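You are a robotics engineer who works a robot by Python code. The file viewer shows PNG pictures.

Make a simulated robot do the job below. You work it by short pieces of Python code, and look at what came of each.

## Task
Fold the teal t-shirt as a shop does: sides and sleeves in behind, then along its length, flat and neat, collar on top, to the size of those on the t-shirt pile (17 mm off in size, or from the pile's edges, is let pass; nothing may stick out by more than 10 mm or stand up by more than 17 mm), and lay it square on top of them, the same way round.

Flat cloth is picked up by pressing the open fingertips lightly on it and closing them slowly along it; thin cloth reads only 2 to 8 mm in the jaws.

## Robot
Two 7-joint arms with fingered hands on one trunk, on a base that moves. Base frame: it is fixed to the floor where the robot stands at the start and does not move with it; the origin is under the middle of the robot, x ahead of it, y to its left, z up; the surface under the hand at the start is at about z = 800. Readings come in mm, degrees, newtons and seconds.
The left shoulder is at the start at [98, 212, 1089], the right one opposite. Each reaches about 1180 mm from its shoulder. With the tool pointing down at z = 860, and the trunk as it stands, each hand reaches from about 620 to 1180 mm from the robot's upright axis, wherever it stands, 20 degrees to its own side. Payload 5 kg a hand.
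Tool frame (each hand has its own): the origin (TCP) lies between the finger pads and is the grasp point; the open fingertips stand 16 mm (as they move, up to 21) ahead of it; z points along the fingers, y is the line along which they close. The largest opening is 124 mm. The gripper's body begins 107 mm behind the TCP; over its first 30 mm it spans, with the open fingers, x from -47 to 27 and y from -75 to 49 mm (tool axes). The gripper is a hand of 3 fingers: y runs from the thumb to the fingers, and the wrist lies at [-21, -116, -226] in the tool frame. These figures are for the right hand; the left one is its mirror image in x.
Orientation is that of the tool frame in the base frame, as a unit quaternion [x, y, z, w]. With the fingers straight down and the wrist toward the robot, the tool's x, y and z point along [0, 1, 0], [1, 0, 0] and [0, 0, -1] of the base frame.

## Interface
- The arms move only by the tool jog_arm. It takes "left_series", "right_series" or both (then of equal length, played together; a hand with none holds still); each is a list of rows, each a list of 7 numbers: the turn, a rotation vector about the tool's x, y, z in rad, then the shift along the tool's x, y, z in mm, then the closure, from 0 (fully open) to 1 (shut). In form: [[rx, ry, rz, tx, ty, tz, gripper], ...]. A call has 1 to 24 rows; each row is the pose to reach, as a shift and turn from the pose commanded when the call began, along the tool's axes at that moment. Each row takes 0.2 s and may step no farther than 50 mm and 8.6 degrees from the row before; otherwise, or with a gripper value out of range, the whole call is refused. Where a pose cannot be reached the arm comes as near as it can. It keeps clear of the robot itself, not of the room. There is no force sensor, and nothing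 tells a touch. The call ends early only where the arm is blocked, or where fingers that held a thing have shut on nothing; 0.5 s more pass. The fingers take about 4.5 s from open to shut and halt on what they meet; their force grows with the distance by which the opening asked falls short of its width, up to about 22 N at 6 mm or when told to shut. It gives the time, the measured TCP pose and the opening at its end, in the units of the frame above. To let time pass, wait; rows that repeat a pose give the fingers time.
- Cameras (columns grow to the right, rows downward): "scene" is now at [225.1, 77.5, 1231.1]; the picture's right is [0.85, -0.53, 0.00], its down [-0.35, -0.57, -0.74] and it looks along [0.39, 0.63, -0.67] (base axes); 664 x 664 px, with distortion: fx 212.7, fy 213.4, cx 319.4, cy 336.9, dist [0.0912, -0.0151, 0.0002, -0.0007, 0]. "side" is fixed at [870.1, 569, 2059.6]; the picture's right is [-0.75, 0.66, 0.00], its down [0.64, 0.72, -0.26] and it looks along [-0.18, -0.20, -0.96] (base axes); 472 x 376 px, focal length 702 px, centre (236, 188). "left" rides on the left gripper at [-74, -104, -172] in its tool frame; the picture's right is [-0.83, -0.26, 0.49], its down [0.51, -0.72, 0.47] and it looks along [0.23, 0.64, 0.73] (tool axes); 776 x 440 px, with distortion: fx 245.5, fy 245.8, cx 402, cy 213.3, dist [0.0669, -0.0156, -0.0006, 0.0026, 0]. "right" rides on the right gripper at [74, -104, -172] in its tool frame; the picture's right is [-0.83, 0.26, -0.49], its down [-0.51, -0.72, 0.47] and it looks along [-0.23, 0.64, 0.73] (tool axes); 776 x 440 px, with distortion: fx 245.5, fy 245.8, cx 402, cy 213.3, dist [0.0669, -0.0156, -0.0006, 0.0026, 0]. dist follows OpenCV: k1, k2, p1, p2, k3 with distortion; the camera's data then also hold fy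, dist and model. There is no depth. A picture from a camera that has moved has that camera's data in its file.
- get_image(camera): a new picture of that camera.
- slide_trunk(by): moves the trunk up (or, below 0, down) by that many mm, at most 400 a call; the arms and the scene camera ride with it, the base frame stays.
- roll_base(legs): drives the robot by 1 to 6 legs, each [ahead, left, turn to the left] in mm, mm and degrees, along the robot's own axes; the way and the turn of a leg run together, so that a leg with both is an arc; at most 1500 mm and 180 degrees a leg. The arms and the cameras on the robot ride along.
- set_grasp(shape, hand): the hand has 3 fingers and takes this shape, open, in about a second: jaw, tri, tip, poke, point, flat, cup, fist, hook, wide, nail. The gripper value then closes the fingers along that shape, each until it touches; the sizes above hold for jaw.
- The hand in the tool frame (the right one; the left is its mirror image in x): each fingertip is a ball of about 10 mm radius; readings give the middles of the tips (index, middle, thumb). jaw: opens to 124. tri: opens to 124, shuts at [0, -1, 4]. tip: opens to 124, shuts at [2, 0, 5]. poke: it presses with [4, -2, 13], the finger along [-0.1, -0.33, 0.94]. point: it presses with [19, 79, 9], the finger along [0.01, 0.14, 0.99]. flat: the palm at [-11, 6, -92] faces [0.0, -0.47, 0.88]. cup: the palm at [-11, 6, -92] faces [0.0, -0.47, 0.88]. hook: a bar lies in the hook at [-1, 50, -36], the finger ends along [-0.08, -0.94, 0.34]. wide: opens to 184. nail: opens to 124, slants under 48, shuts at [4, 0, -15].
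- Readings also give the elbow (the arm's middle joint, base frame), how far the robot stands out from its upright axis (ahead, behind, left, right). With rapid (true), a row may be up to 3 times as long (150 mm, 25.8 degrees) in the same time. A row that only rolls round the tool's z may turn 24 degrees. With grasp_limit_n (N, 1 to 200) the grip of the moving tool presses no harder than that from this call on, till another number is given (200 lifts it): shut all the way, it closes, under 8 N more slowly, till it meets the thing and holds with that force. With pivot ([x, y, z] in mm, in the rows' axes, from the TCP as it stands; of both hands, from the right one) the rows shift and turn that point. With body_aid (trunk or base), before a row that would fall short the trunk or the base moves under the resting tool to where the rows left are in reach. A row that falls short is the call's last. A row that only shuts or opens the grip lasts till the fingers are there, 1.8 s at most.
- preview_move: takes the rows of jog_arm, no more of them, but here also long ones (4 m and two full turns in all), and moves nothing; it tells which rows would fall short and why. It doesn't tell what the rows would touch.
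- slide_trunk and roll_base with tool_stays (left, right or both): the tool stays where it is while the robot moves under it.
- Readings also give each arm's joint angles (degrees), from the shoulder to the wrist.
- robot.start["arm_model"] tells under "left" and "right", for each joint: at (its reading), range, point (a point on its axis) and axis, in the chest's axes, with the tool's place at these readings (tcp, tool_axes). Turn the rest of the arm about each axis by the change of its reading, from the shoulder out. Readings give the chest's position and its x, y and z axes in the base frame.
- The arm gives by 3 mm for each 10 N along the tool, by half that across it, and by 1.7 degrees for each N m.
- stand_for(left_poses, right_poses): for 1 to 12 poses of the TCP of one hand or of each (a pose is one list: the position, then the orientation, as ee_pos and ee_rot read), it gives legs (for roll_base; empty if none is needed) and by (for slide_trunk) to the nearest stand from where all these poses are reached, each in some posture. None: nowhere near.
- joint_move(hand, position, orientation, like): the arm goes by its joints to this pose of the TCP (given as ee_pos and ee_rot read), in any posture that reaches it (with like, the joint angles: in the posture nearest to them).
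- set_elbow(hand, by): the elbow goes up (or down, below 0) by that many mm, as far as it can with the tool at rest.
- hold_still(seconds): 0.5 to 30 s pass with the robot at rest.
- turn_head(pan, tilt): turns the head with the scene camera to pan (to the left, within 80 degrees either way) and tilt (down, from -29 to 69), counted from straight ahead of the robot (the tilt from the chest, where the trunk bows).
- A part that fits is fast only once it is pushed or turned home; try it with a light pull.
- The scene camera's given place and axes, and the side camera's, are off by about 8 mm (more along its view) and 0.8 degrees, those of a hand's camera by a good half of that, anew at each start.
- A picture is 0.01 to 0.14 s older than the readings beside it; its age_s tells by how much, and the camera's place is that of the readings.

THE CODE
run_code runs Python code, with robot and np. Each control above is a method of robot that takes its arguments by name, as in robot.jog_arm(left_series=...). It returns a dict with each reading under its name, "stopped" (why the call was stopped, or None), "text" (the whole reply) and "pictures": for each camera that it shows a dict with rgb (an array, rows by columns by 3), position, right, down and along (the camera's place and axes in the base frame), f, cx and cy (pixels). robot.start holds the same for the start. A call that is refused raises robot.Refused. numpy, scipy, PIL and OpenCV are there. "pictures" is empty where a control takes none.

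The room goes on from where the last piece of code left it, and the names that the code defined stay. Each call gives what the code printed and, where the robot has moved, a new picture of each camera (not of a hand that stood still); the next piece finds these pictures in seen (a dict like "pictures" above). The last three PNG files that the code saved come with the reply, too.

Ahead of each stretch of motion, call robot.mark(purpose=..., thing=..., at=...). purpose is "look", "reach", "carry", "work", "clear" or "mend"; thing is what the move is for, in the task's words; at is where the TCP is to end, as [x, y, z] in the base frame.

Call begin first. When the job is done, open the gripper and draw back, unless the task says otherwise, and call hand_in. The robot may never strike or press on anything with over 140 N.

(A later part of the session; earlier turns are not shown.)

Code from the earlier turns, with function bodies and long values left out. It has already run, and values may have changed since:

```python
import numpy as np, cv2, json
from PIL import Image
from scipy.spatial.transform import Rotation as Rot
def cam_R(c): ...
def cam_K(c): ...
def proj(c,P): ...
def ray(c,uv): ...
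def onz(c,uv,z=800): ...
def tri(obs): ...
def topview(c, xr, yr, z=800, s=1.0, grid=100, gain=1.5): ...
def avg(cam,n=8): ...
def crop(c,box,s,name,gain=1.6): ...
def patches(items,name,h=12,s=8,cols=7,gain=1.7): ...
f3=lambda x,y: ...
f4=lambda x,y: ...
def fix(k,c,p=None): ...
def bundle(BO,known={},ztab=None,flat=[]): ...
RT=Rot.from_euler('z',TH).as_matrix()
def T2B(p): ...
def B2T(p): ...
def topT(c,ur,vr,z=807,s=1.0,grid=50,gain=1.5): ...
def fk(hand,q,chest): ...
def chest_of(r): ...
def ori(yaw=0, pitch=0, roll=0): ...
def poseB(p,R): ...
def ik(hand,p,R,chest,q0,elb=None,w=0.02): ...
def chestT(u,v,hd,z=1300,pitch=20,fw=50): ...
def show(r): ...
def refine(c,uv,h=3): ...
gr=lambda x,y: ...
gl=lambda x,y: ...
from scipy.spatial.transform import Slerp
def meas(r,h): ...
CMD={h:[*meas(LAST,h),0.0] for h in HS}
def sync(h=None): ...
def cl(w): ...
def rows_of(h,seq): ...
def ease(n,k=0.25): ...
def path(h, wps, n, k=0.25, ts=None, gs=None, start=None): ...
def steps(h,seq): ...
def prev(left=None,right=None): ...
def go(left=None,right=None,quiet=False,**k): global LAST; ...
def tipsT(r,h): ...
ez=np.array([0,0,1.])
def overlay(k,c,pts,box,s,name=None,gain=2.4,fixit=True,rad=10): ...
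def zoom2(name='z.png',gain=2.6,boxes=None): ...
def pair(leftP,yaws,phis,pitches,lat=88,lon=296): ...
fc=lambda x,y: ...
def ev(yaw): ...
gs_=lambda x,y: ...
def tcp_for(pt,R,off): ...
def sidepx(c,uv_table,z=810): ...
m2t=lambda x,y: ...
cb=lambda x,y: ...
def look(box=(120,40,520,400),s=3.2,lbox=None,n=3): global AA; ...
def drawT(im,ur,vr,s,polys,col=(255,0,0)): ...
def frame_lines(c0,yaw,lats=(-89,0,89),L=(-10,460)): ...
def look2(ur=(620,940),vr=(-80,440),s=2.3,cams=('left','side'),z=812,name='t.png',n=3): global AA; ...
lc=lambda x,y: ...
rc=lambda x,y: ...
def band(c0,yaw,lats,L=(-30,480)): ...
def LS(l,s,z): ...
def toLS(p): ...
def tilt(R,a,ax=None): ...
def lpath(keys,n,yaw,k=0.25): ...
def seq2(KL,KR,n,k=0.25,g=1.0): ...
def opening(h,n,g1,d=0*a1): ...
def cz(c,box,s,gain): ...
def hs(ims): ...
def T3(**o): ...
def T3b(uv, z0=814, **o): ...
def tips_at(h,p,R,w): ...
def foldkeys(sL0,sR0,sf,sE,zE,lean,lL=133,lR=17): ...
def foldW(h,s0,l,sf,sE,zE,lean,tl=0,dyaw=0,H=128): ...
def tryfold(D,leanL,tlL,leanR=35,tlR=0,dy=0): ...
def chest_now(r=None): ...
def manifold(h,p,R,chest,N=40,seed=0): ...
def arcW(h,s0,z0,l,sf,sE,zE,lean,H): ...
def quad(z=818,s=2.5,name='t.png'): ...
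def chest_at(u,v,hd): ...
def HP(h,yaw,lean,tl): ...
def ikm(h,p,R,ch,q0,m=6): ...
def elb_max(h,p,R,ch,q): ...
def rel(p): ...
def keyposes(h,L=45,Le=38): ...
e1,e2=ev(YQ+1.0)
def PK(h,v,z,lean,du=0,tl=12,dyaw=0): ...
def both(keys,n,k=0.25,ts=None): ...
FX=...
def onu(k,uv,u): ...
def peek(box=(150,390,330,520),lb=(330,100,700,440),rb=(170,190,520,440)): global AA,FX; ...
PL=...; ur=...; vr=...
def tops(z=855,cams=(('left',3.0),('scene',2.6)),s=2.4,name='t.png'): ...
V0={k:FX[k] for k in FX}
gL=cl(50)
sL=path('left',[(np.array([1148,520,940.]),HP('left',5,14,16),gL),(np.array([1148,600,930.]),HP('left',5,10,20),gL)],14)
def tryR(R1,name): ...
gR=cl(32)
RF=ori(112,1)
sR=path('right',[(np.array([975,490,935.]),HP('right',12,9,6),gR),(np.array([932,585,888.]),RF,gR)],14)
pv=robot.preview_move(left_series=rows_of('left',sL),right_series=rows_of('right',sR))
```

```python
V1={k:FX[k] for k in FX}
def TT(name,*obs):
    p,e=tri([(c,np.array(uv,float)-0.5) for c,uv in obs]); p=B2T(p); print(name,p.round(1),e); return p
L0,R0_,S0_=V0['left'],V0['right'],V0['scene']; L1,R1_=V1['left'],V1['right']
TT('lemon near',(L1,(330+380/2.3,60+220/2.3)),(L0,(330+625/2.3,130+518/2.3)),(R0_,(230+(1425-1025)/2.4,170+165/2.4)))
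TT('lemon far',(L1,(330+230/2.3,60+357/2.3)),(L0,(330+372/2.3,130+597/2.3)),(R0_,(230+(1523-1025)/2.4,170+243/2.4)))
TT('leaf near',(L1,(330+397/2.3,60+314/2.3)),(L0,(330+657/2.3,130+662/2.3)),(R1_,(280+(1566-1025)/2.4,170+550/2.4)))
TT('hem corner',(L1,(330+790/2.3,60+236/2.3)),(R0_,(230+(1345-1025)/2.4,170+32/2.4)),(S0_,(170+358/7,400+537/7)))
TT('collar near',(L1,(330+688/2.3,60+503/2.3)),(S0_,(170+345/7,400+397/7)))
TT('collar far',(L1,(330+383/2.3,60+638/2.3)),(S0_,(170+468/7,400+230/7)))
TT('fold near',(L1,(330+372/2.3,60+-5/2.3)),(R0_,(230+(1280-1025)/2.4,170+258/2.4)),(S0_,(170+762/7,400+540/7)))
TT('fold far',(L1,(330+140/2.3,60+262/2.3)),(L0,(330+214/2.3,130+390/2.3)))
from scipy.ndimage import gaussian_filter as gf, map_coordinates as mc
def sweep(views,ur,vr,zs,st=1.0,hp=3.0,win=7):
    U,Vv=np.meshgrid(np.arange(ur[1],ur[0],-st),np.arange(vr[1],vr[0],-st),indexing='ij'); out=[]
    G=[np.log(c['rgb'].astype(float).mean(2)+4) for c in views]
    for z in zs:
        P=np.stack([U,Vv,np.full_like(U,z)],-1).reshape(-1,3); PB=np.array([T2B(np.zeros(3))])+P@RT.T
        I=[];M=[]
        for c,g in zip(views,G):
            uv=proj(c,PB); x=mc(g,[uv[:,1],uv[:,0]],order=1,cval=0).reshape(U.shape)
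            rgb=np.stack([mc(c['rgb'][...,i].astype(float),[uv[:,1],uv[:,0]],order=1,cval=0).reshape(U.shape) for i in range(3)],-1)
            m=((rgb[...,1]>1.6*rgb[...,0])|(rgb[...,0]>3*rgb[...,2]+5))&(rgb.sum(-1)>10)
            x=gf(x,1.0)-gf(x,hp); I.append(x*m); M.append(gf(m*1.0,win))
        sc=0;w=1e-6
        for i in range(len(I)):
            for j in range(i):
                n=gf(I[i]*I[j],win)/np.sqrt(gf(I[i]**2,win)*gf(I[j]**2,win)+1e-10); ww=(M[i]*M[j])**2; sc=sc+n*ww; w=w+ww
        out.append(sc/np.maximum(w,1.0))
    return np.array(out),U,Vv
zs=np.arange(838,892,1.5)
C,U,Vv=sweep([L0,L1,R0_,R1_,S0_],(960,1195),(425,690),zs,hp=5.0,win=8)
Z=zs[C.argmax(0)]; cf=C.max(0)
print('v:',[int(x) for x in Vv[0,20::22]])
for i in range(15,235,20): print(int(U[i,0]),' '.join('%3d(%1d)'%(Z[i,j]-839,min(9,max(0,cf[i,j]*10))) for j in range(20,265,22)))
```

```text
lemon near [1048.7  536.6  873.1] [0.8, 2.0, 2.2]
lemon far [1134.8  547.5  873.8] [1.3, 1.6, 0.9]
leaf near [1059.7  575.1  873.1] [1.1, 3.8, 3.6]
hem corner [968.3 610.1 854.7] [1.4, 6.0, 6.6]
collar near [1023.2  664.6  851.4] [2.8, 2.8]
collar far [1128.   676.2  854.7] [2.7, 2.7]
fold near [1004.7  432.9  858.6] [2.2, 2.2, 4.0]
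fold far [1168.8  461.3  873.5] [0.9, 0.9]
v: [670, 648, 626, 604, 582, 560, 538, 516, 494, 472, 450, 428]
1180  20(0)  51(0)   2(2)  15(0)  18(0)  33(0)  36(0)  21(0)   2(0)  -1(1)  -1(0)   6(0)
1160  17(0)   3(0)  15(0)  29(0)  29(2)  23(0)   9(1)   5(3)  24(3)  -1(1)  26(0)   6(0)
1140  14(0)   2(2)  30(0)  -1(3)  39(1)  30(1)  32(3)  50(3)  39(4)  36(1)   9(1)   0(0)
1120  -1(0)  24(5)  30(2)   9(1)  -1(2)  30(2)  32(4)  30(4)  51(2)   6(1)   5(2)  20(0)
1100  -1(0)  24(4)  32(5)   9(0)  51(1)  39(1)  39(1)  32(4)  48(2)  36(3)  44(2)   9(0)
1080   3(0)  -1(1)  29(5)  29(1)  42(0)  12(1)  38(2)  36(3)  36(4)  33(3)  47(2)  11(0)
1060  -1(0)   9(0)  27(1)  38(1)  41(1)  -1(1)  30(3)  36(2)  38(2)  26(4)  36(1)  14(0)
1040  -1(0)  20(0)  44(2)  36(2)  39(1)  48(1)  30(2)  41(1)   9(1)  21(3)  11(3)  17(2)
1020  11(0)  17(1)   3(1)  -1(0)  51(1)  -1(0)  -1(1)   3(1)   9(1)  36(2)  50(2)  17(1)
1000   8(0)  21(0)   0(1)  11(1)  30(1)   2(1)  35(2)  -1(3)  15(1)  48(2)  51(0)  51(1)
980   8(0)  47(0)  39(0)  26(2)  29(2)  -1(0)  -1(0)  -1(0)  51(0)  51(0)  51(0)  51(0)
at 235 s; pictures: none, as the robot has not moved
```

```python
RLh=HP('left',5,0,18)
pLh=np.array([1138,590,869.]); pRe=np.array([978,573,855.5])
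robot.mark(purpose='work',thing='teal t-shirt',at=[float(x) for x in T2B(pRe)])
sL=path('left',[(pLh+25*ez,RLh,gL),(pLh,RLh,gL)],7); sR=path('right',[(np.array([940,570,857.]),RF,gR)],7)
sL+=[sL[-1]]*7; sR+=path('right',[(pRe,RF,gR)],7,start=sR[-1])
pv=robot.preview_move(left_series=rows_of('left',sL),right_series=rows_of('right',sR)); print(pv['text'].split('\n')[0])
if 'every row' in pv['text']:
    r=go(sL,sR); peek(box=(170,400,330,515),lb=(330,0,776,380),rb=(280,170,560,440)); tops(z=860)
```

```text
every row is in reach
t 238.4 stopped: None
  left [1138.3  590.3  869.6] err [0.3 0.3 0.6] [0.1 0.1 0.1] w 49.5 elb [ 686.  734. 1291.] q [-55.0, 122.0, 49.0, 73.0, -25.0, 46.0, 68.0] tips [[-9.1, 35.0, 5.5], [15.8, 34.3, 5.2], [-0.7, -36.2, 2.4]]
  right [978.1 572.9 855.7] err [ 0.1 -0.1  0.2] [ 0.3 -0.2 -0. ] w 30.6 elb [ 834.   84. 1145.] q [100.0, -16.0, -92.0, 50.0, 108.0, -58.0, -57.0] tips [[9.1, 24.9, 4.1], [-14.5, 24.7, 4.9], [-0.2, -27.0, 4.2]]
at 239 s; pictures: scene, right, left, side, b.png, c.png, t.png
```

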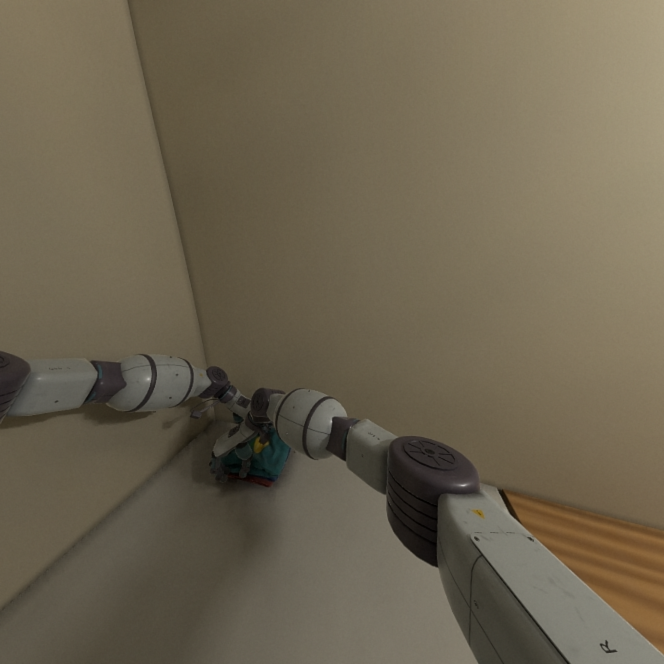

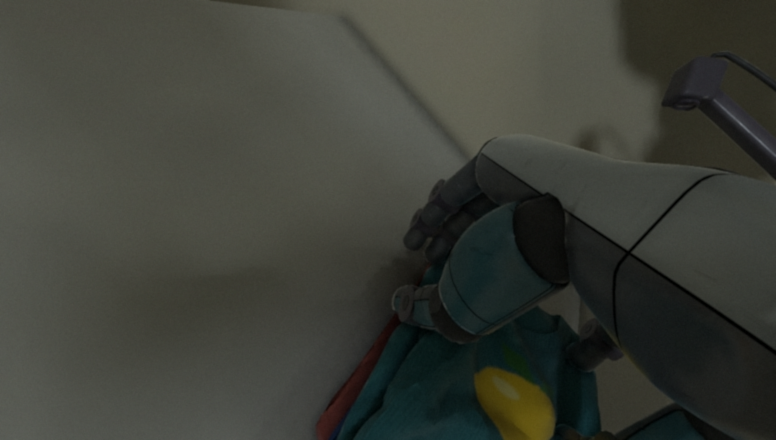

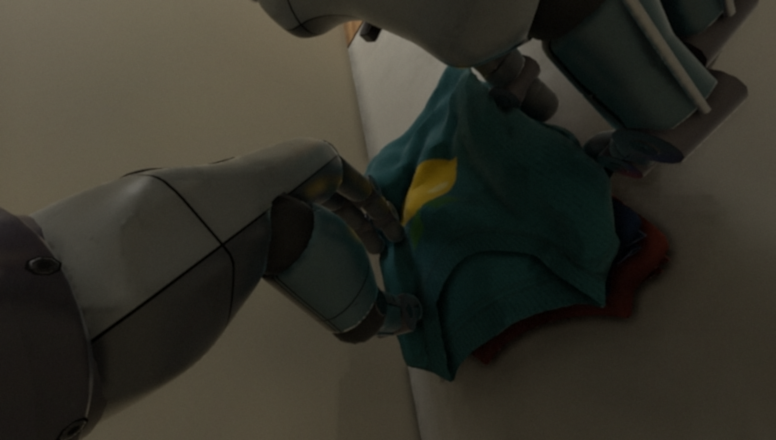

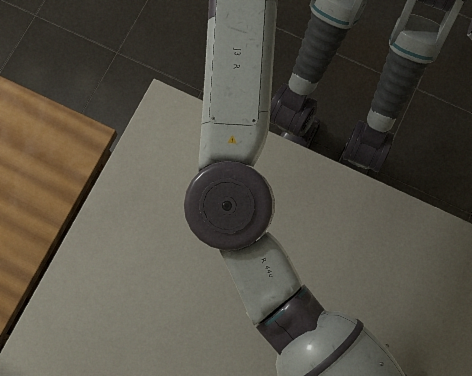

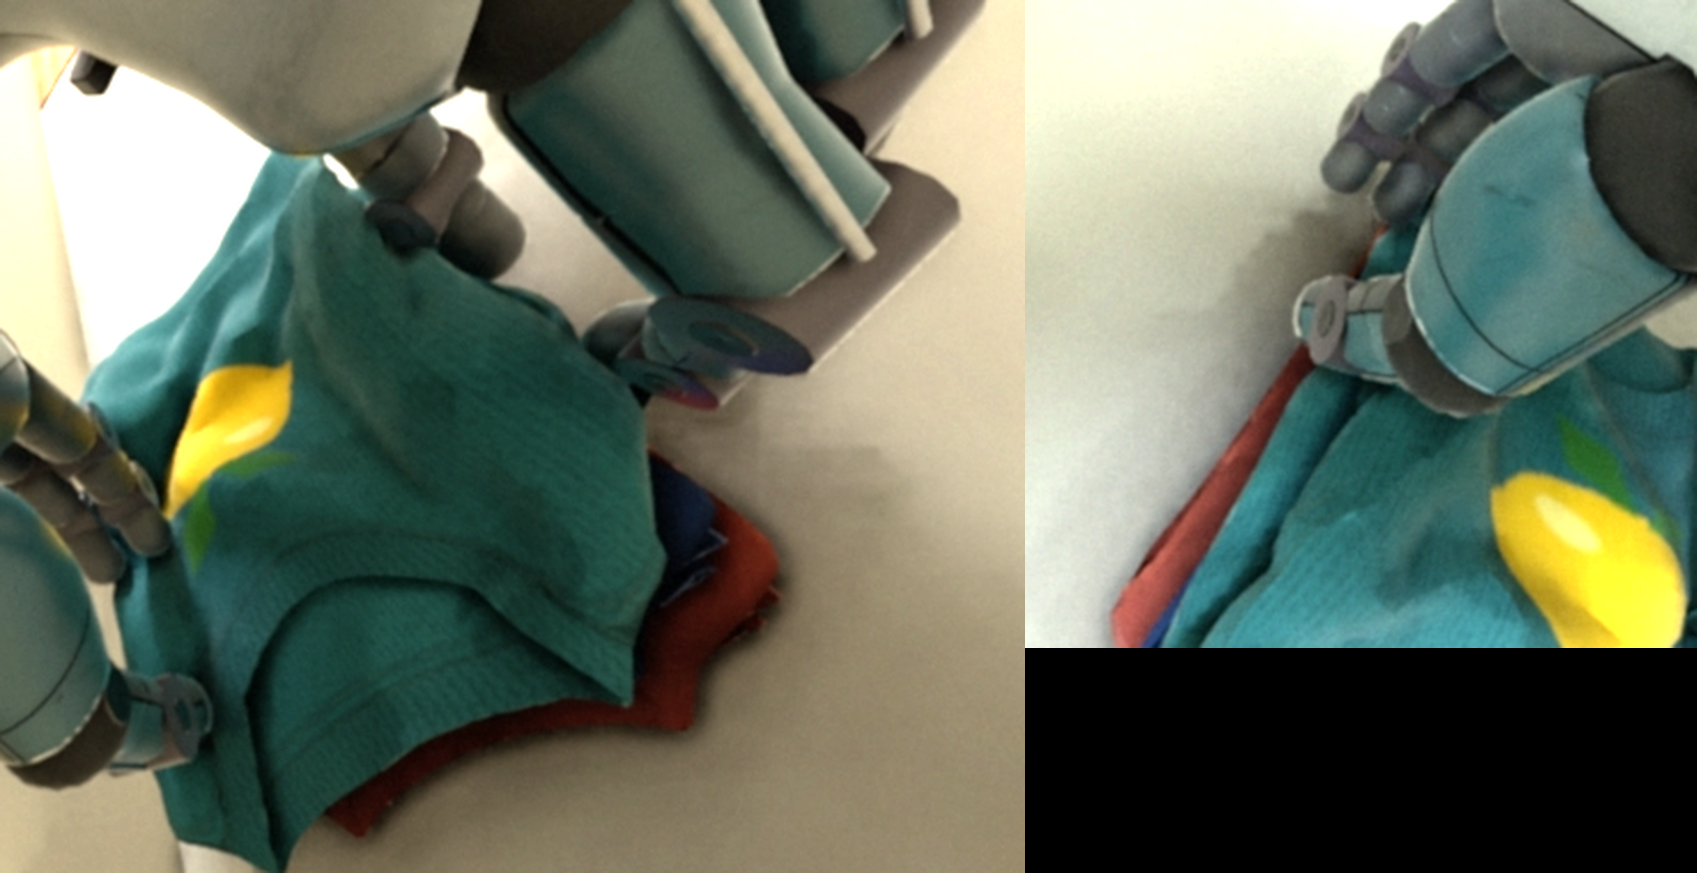

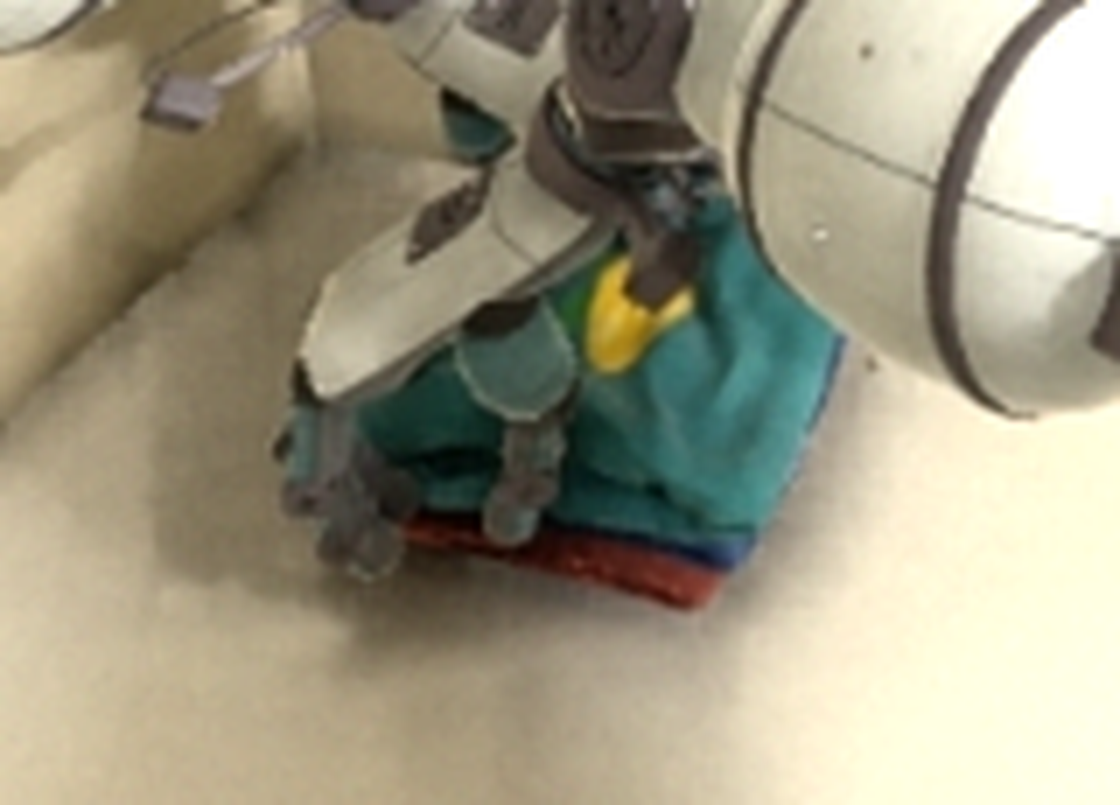

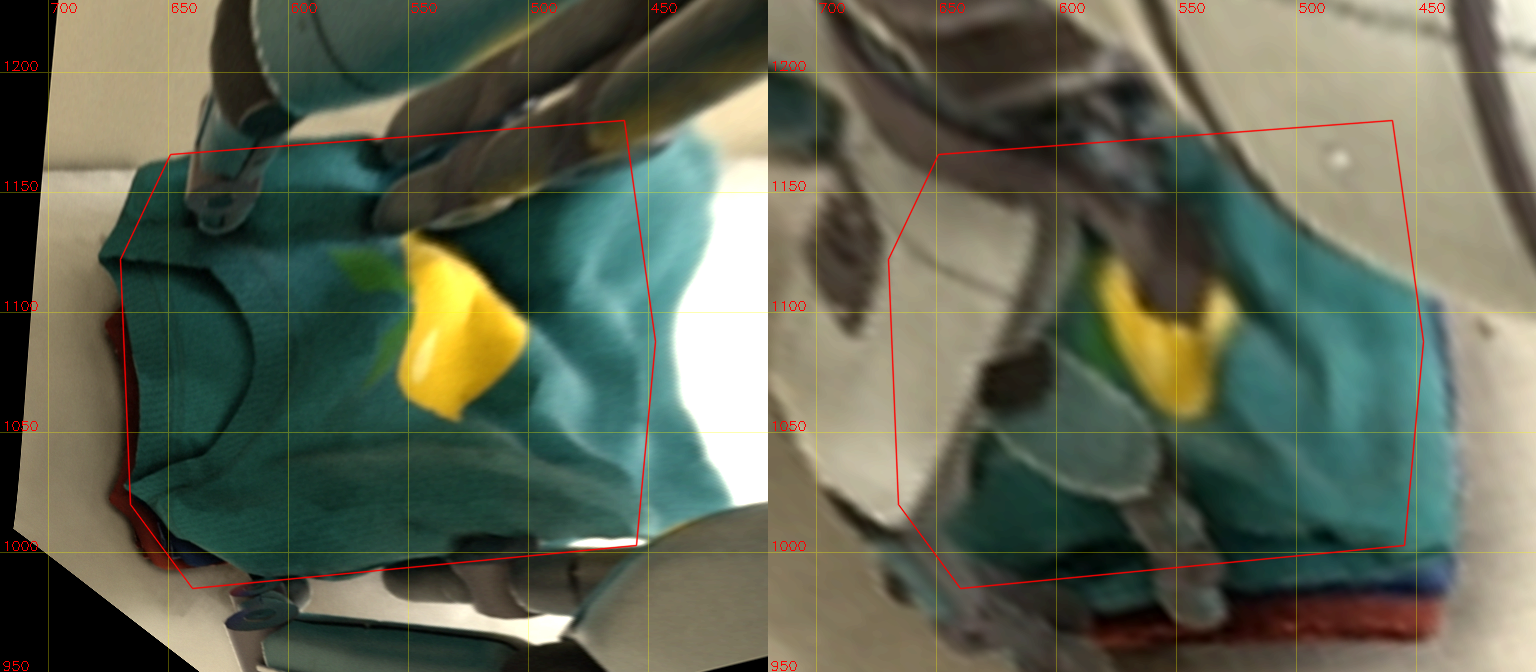

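```python
robot.mark(purpose='clear',thing='teal t-shirt',at=[float(x) for x in T2B(np.array([945,540,935.]))])
sR=path('right',[(pRe+np.array([3,0,0.]),RF,gR),(np.array([955,570,860.]),RF,gR),(np.array([940,545,935.]),HP('right',10,14,3),gR)],14,ts=[0,0.15,0.42,1])
sL=path('left',[(pLh-6*ez,RLh,gL)],3); sL+=[sL[-1]]*3
sL+=path('left',[(pLh+25*ez,RLh,gL),(np.array([1148,600,930.]),HP('left',5,10,20),gL)],8,start=sL[-1])
pv=robot.preview_move(left_series=rows_of('left',sL),right_series=rows_of('right',sR)); print(pv['text'].split('\n')[0])
if 'every row' in pv['text']:
    r=go(sL,sR); peek(box=(170,400,330,515),lb=(330,30,776,380),rb=(280,170,560,440)); V2=dict(FX)
    Image.fromarray(np.hstack([cz(V1['left'],(380,40,700,350),2.6,3.2),cz(V2['left'],(380,40,700,350),2.6,3.2)])).save('t.png')
```

```text
every row is in reach
t 241.8 stopped: None
  left [1147.9  600.4  929.9] err [-0.1  0.4 -0.1] [-0.2 -0.2 -0.1] w 49.5 elb [ 685.  724. 1361.] q [-40.0, 124.0, 36.0, 79.0, -33.0, 40.0, 79.0] tips [[-9.1, 35.0, 5.5], [15.8, 34.3, 5.2], [-0.7, -36.2, 2.4]]
  right [940.1 545.  934.7] err [ 0.1  0.  -0.3] [ 0.  -0.1 -0.2] w 30.6 elb [ 866.  -48. 1162.] q [103.0, -0.0, -92.0, 80.0, 101.0, -38.0, -34.0] tips [[9.1, 24.9, 4.1], [-14.5, 24.7, 4.9], [-0.2, -27.0, 4.2]]
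at 242 s; pictures: scene, right, left, side, b.png, c.png, t.png
```

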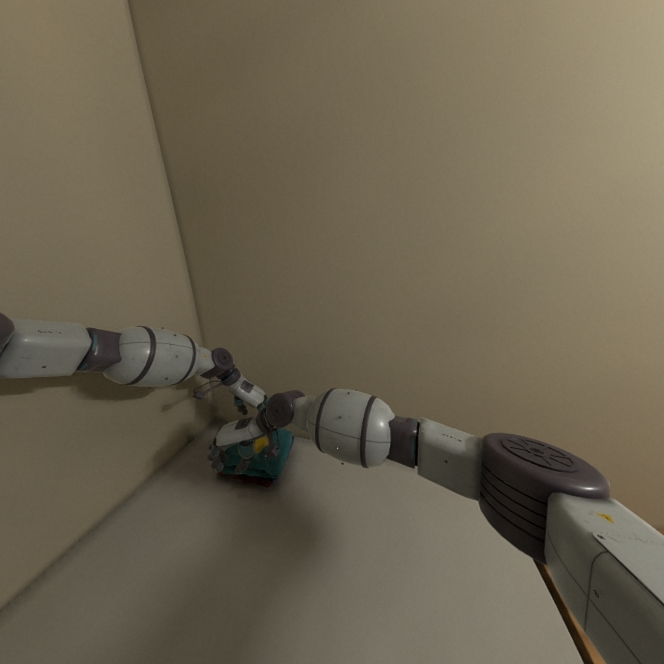

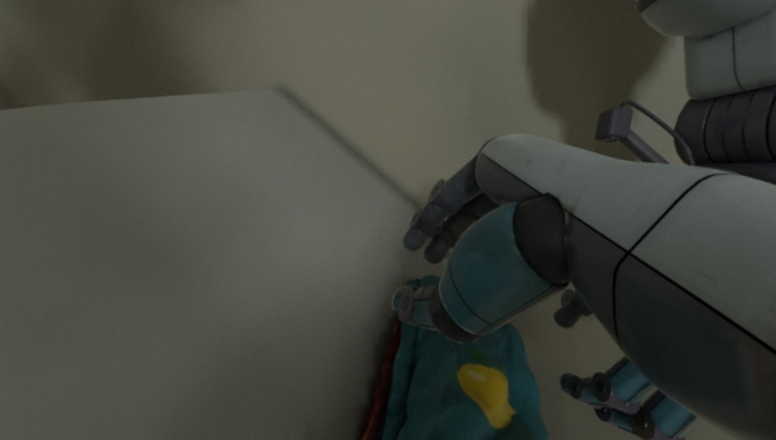

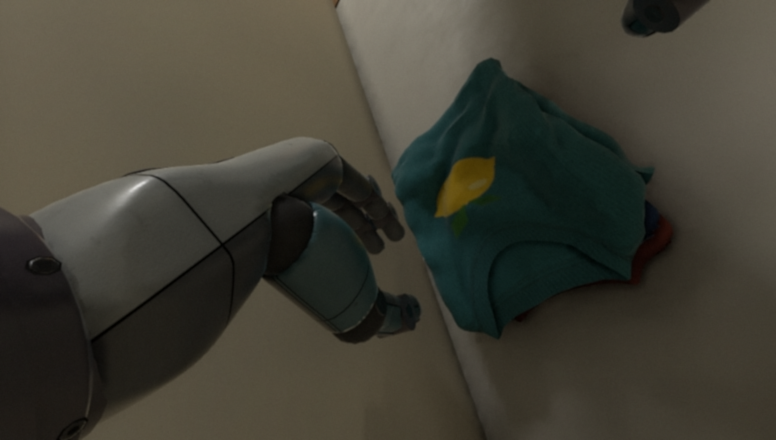

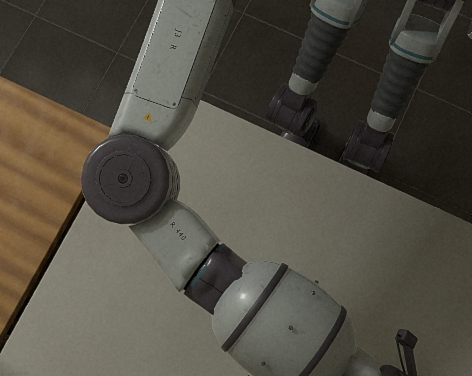

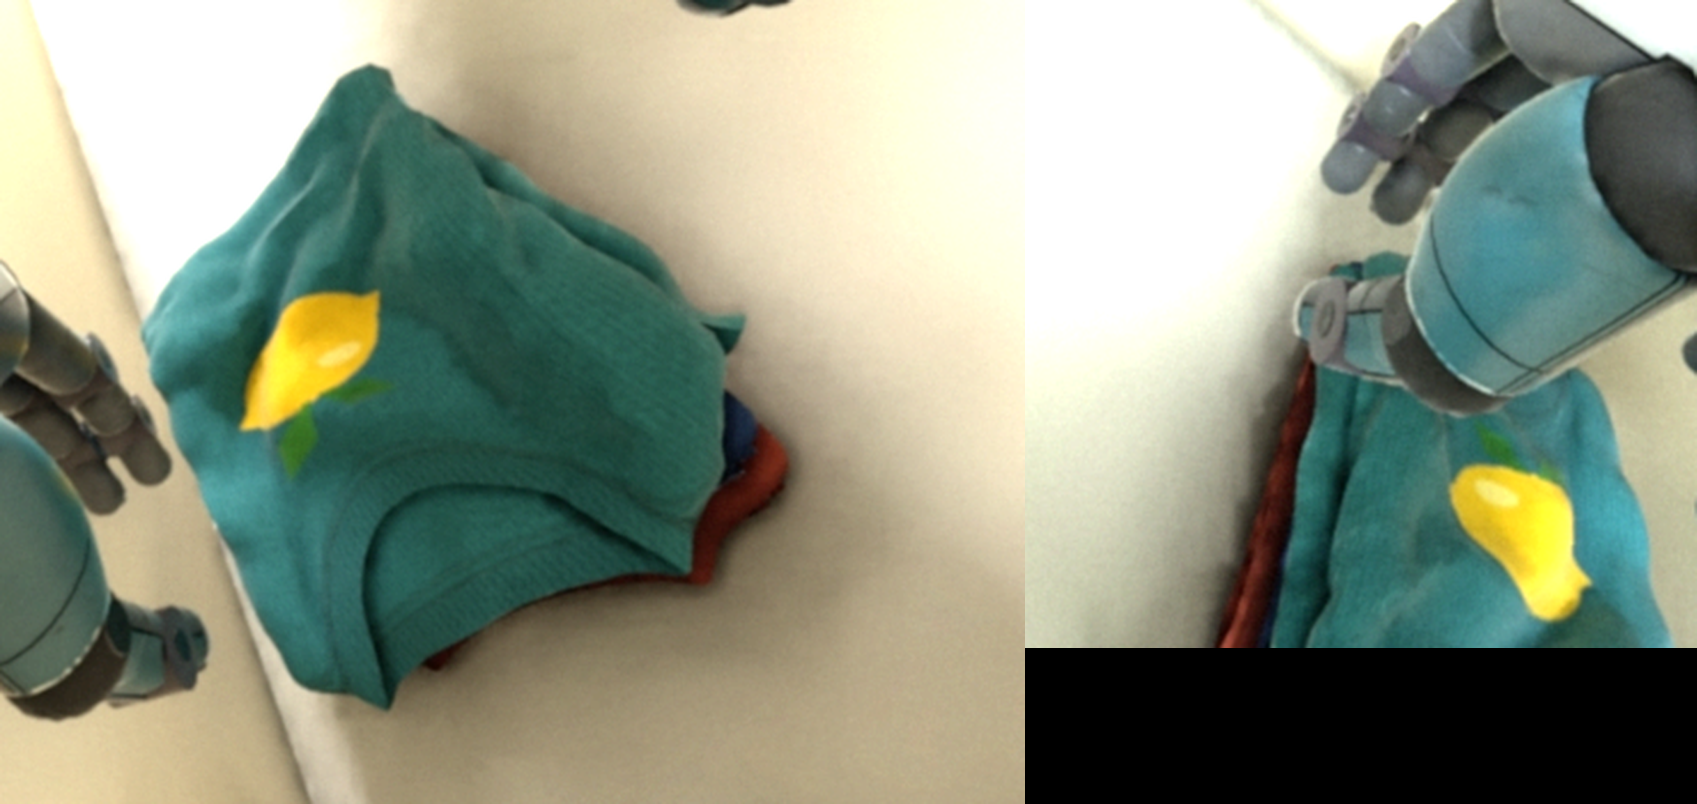

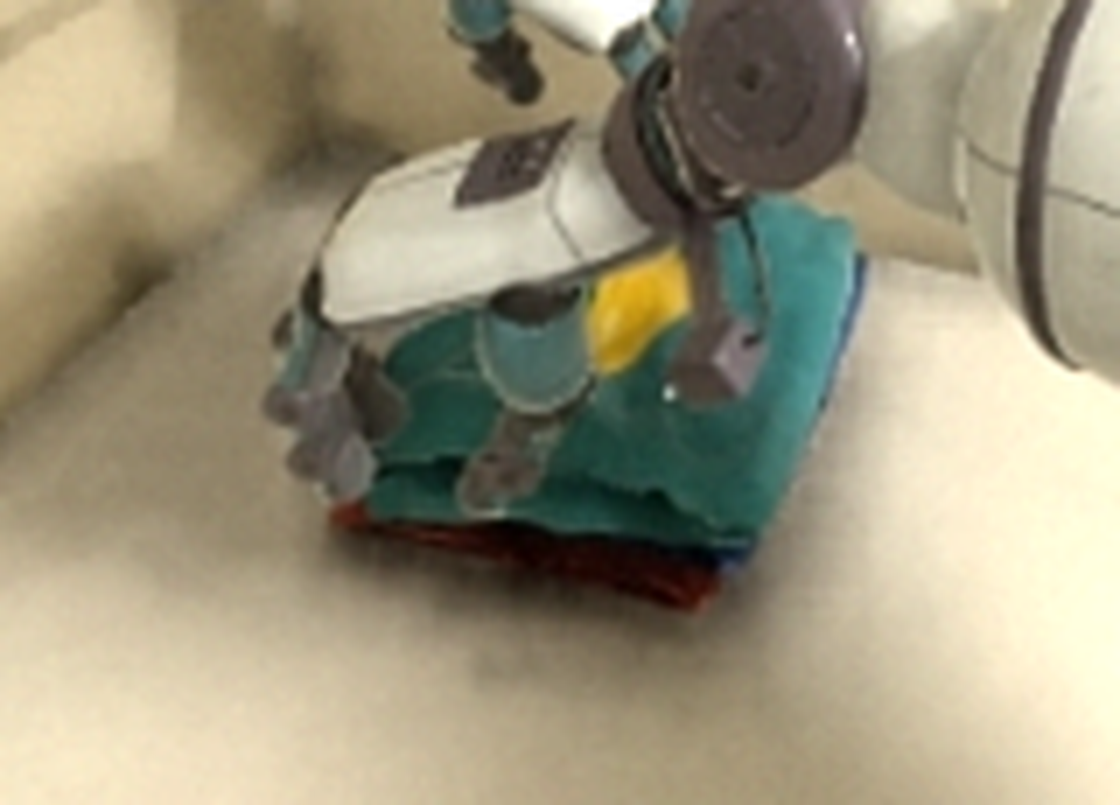

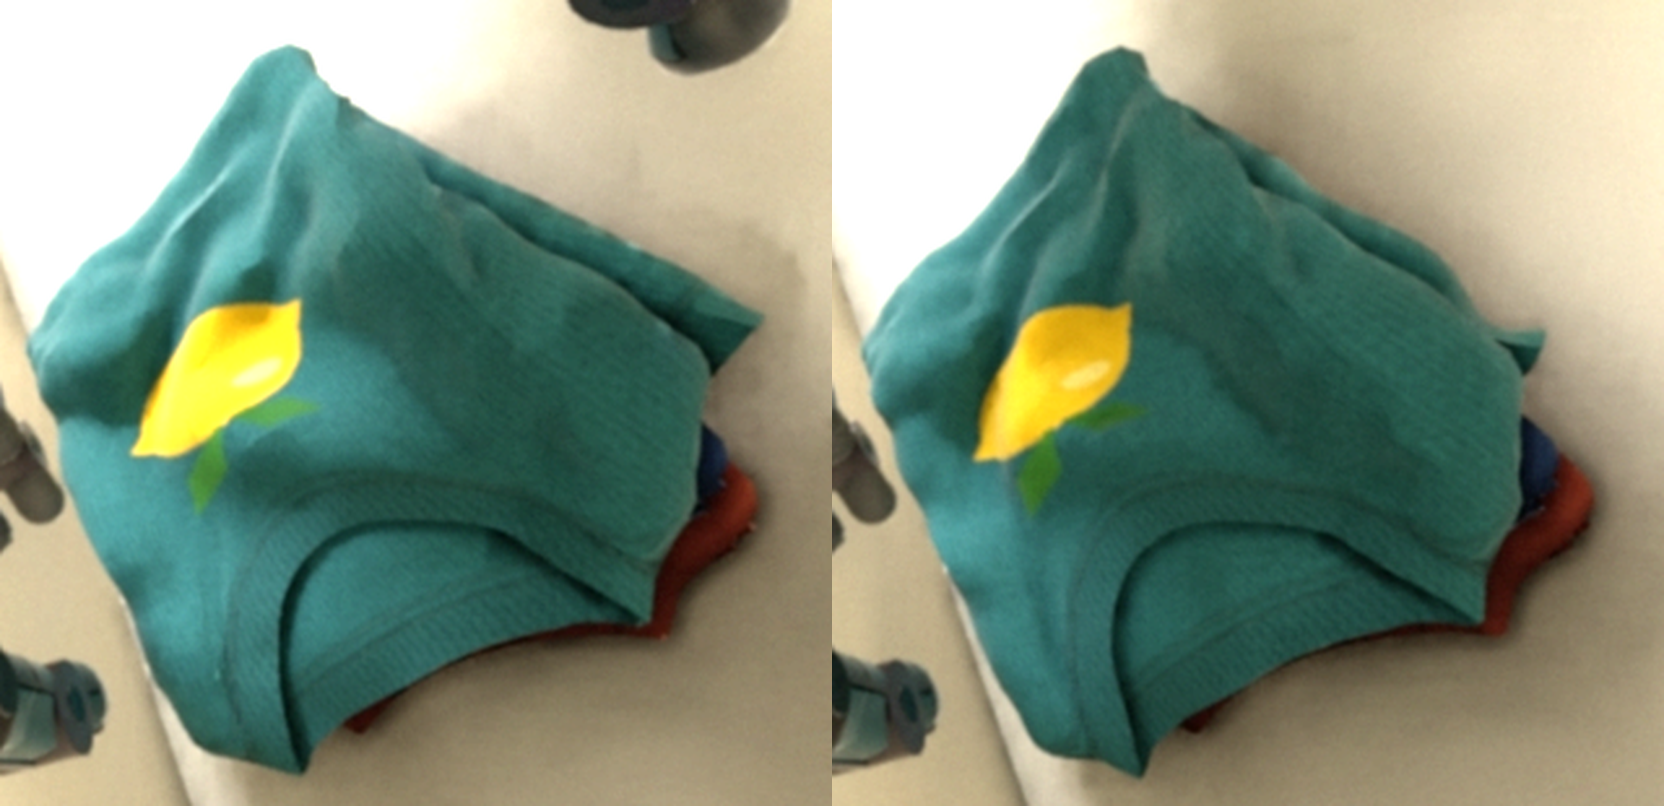

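```python
L2,R2_=V2['left'],V2['right']
TT('lemon near',(L2,(330+380/2.3,30+291/2.3)),(R2_,(280+(1452-1025)/2.4,170+490/2.4)))
TT('lemon far',(L2,(330+240/2.3,30+430/2.3)),(R2_,(280+(1592-1025)/2.4,170+583/2.4)))
TT('leaf near',(L2,(330+392/2.3,30+383/2.3)),(R2_,(280+(1478-1025)/2.4,170+422/2.4)))
print(B2T(onz(L2,np.array([330+744/2.3,30+315/2.3]),852)).round(0),B2T(onz(L2,np.array([330+655/2.3,30+258/2.3]),850)).round(0))
Image.fromarray(np.hstack([drawT(topT(L2,ur,vr,z,2.6,50,3.2),ur,vr,2.6,PL) for z in (852,870)])).save('t.png')
```

```text
lemon near [1049.2  538.6  872.7] [0.4, 0.4]
lemon far [1135.7  549.7  866.8] [0.2, 0.2]
leaf near [1062.2  575.2  873.2] [0.0, 0.0]
[977. 607. 852.] [981. 578. 850.]
at 242 s; pictures: t.png
```

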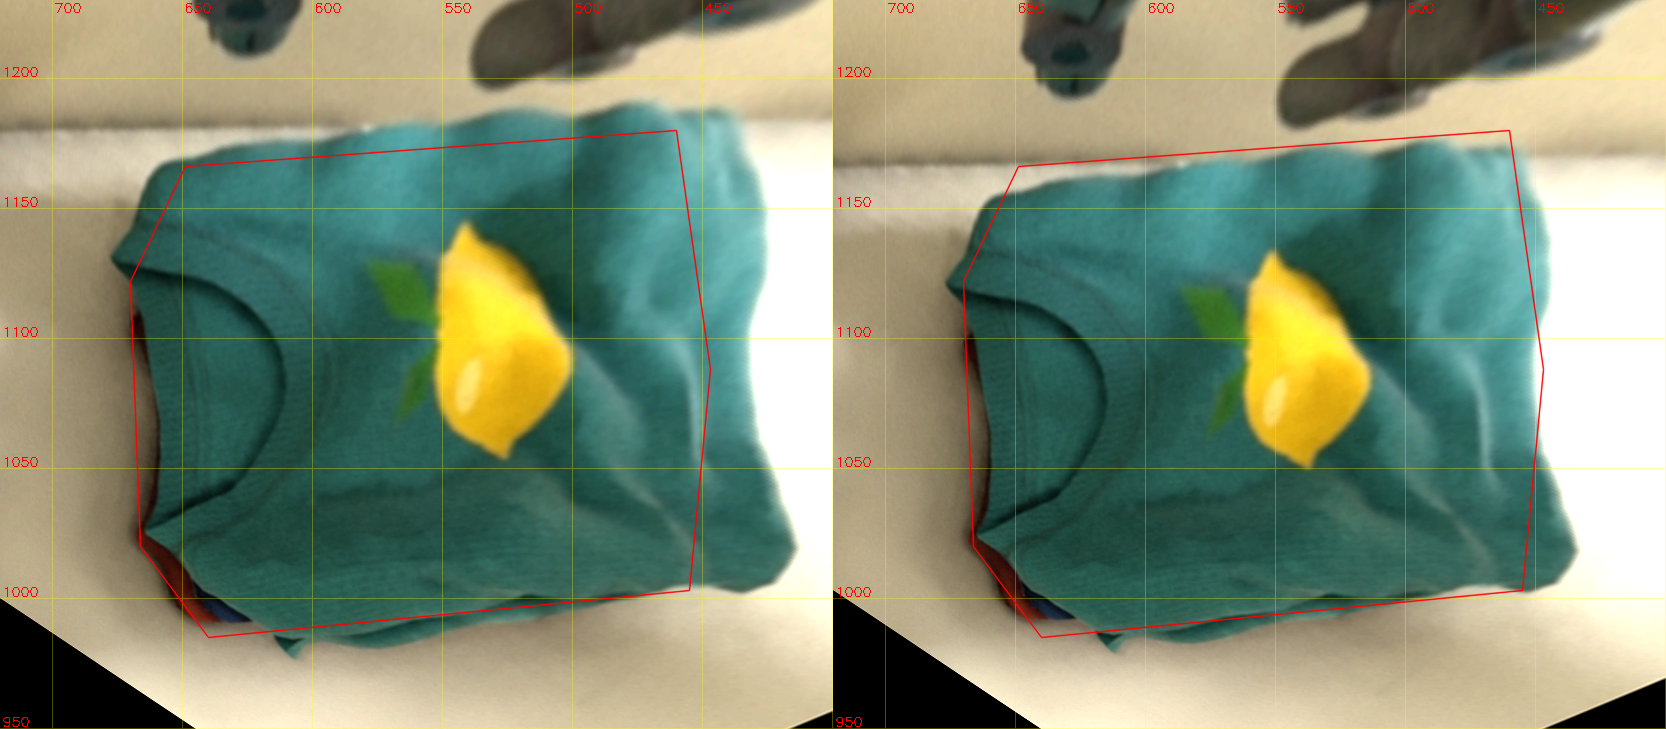

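```python
robot.mark(purpose='work',thing='teal t-shirt',at=[float(x) for x in T2B(np.array([1020,545,775.]))])
r=robot.set_grasp(shape='flat',hand='right'); LAST=r; show(r); CMD['right'][2]=0.0
T=np.array(r['right_fingertips']); nrm=np.array([0,-0.47,0.88]); nrm/=np.linalg.norm(nrm); fw=np.array([0,0.88,0.47]); palm=np.array([-11,6,-92.])
print([(round(t[0]),round((t-palm)@fw),round((t-palm)@nrm,1)) for t in T])
Image.fromarray(hs([cz(avg('scene',3),(140,370,330,515),5,2.6),cz(avg('right',3),(250,0,776,440),1.6,3.0)])).save('c.png')
```

```text
t 242.7 stopped: None
left T [1148.   600.2  930.3] w 49.5 elbowT [ 685.  723. 1362.] q [-39.9, 124.5, 35.6, 79.0, -32.6, 39.6, 78.9] tips [[-9.1, 35.0, 5.5], [15.8, 34.3, 5.2], [-0.7, -36.2, 2.4]]
right T [939.9 545.1 935. ] w 119.1 elbowT [ 866.  -47. 1162.] q [102.5, -0.3, -92.0, 79.7, 101.4, -37.6, -33.9] tips [[14.9, 113.2, -23.7], [-15.5, 123.2, -15.8], [55.9, 67.8, -58.2]]
[(15, 126, np.float64(9.7)), (-16, 139, np.float64(12.0)), (56, 70, np.float64(0.7))]
at 243 s; pictures: scene, right, side, c.png
```

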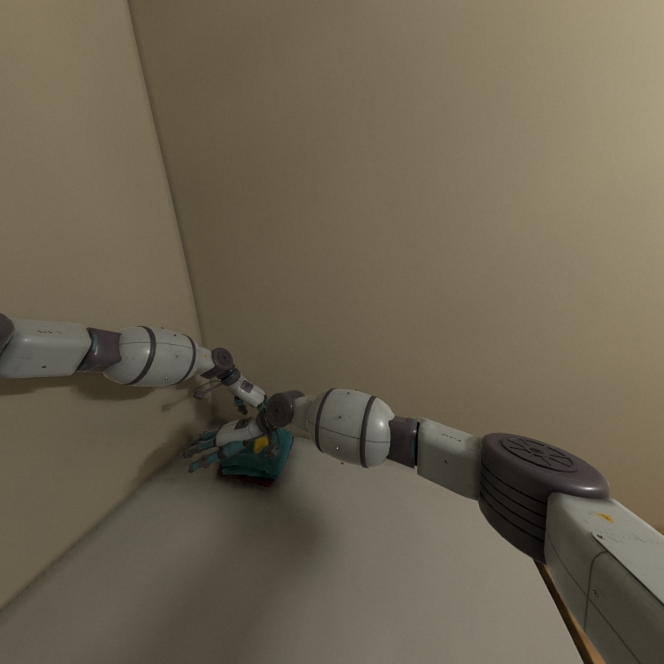

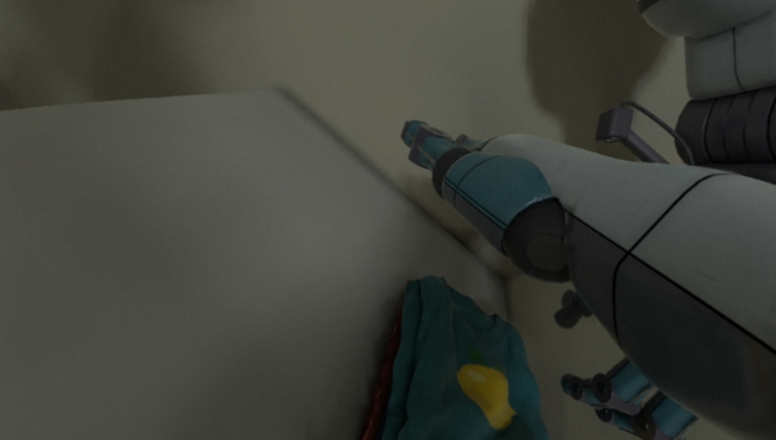

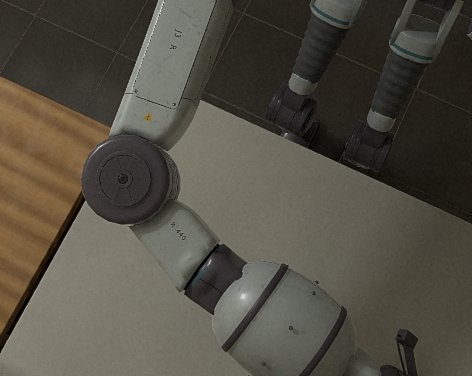

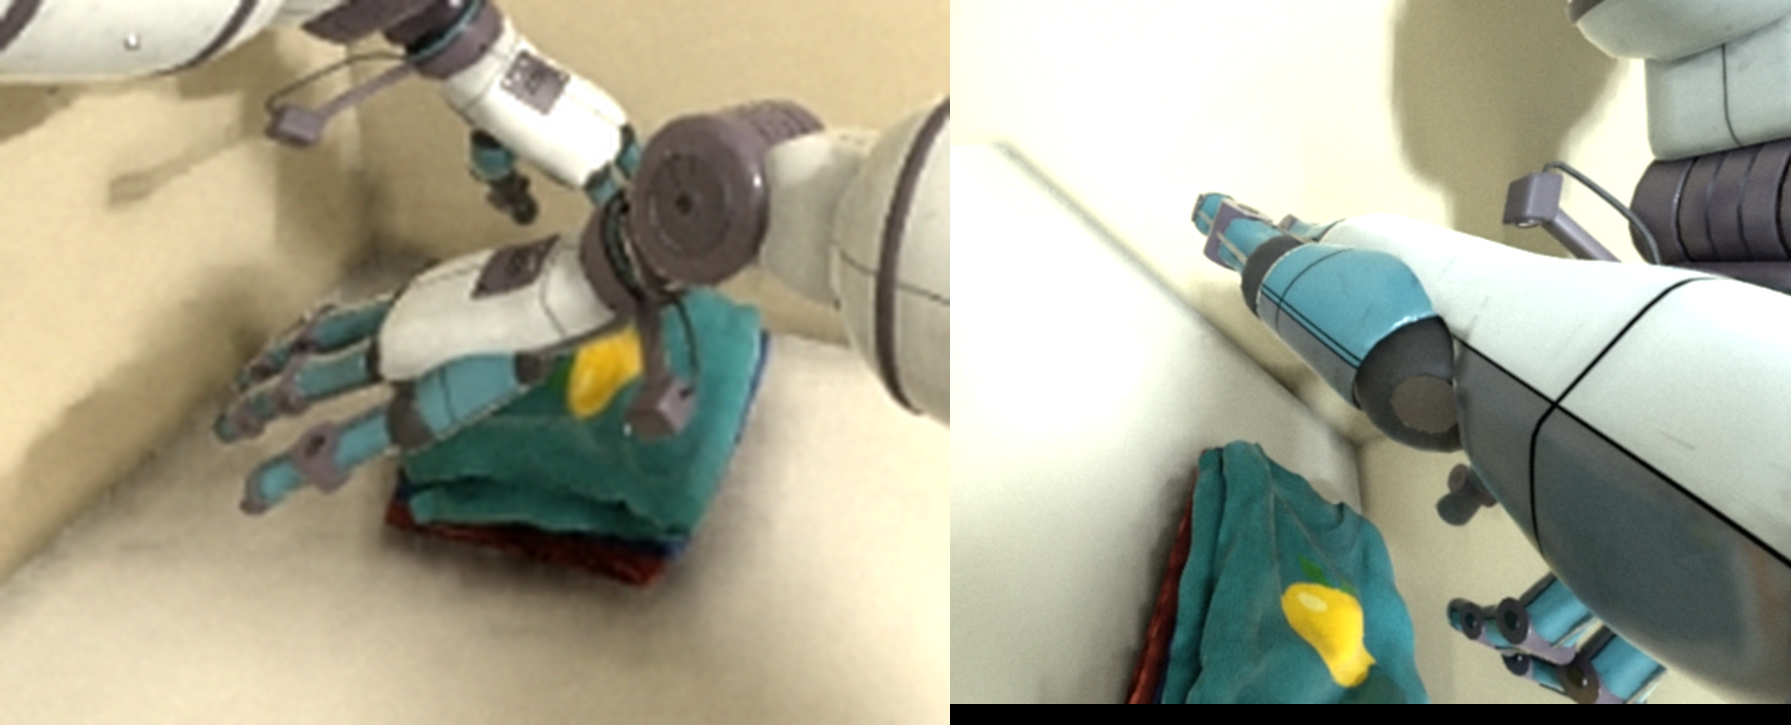

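```python
tipM=np.array([-15.5,128,-21.])
def flat(u,v,z,yaw=95,pitch=27):
    R=ori(yaw,pitch); return (np.array([u,v,z])-R@tipM,R,0.0)   # (u,v,z): middle of the middle fingertip
w=flat(1036,640,905); print(w[0].round(0),(w[0]+w[1]@np.array([-21,-116,-226.])).round(0),(w[0]+w[1]@np.array([74,-104,-172.])).round(0))
sR=path('right',[w],10); sL=path('left',[(np.array([1138,600,1000.]),HP('left',5,12,20),gL)],10)
pv=robot.preview_move(left_series=rows_of('left',sL),right_series=rows_of('right',sR)); print(pv['text'])
if 'every row' in pv['text']:
    r=go(sL,sR); T=np.array(r['right_fingertips']); print([(round(t[0]),round((t-palm)@fw),round((t-palm)@nrm,1)) for t in T]); print(tipsT(r,'right').round(0))
    peek(box=(170,390,350,515),lb=(330,30,776,440),rb=(280,60,700,440))
```

```text
[1030.  535.  828.] [1069.  331.  977.] [971. 358. 934.]
every row is in reach
left fingertips at the last pose, as now bent (base frame): [[830.0, 961.0, 986.0], [850.0, 973.0, 995.0], [801.0, 1024.0, 1004.0]]
right fingertips at the last pose, as now bent (base frame): [[688.0, 963.0, 901.0], [709.0, 988.0, 898.0], [678.0, 895.0, 911.0]]
t 245.4 stopped: None
  left [1138.8  599.8 1000.3] err [ 0.8 -0.2  0.3] [-0.   0.   0.1] w 49.5 elb [ 664.  725. 1405.] q [-30.0, 124.0, 31.0, 83.0, -37.0, 42.0, 86.0] tips [[-9.1, 35.0, 5.5], [15.8, 34.3, 5.2], [-0.7, -36.2, 2.4]]
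  right [1029.6  534.9  828.8] err [-0.1  0.4  0.6] [0.2 0.1 0.2] w 119.1 elb [ 823.  -29. 1047.] q [87.0, -2.0, -82.0, 58.0, 118.0, -39.0, -67.0] tips [[16.4, 118.2, -31.3], [-14.5, 131.2, -24.6], [52.0, 69.0, -58.6]]
[(16, 127, np.float64(0.7)), (-14, 142, np.float64(0.5)), (52, 71, np.float64(-0.2))]
[[1005.  624.  911.]
 [1035.  641.  911.]
 [ 975.  565.  912.]]
at 245 s; pictures: scene, right, left, side, c.png
```

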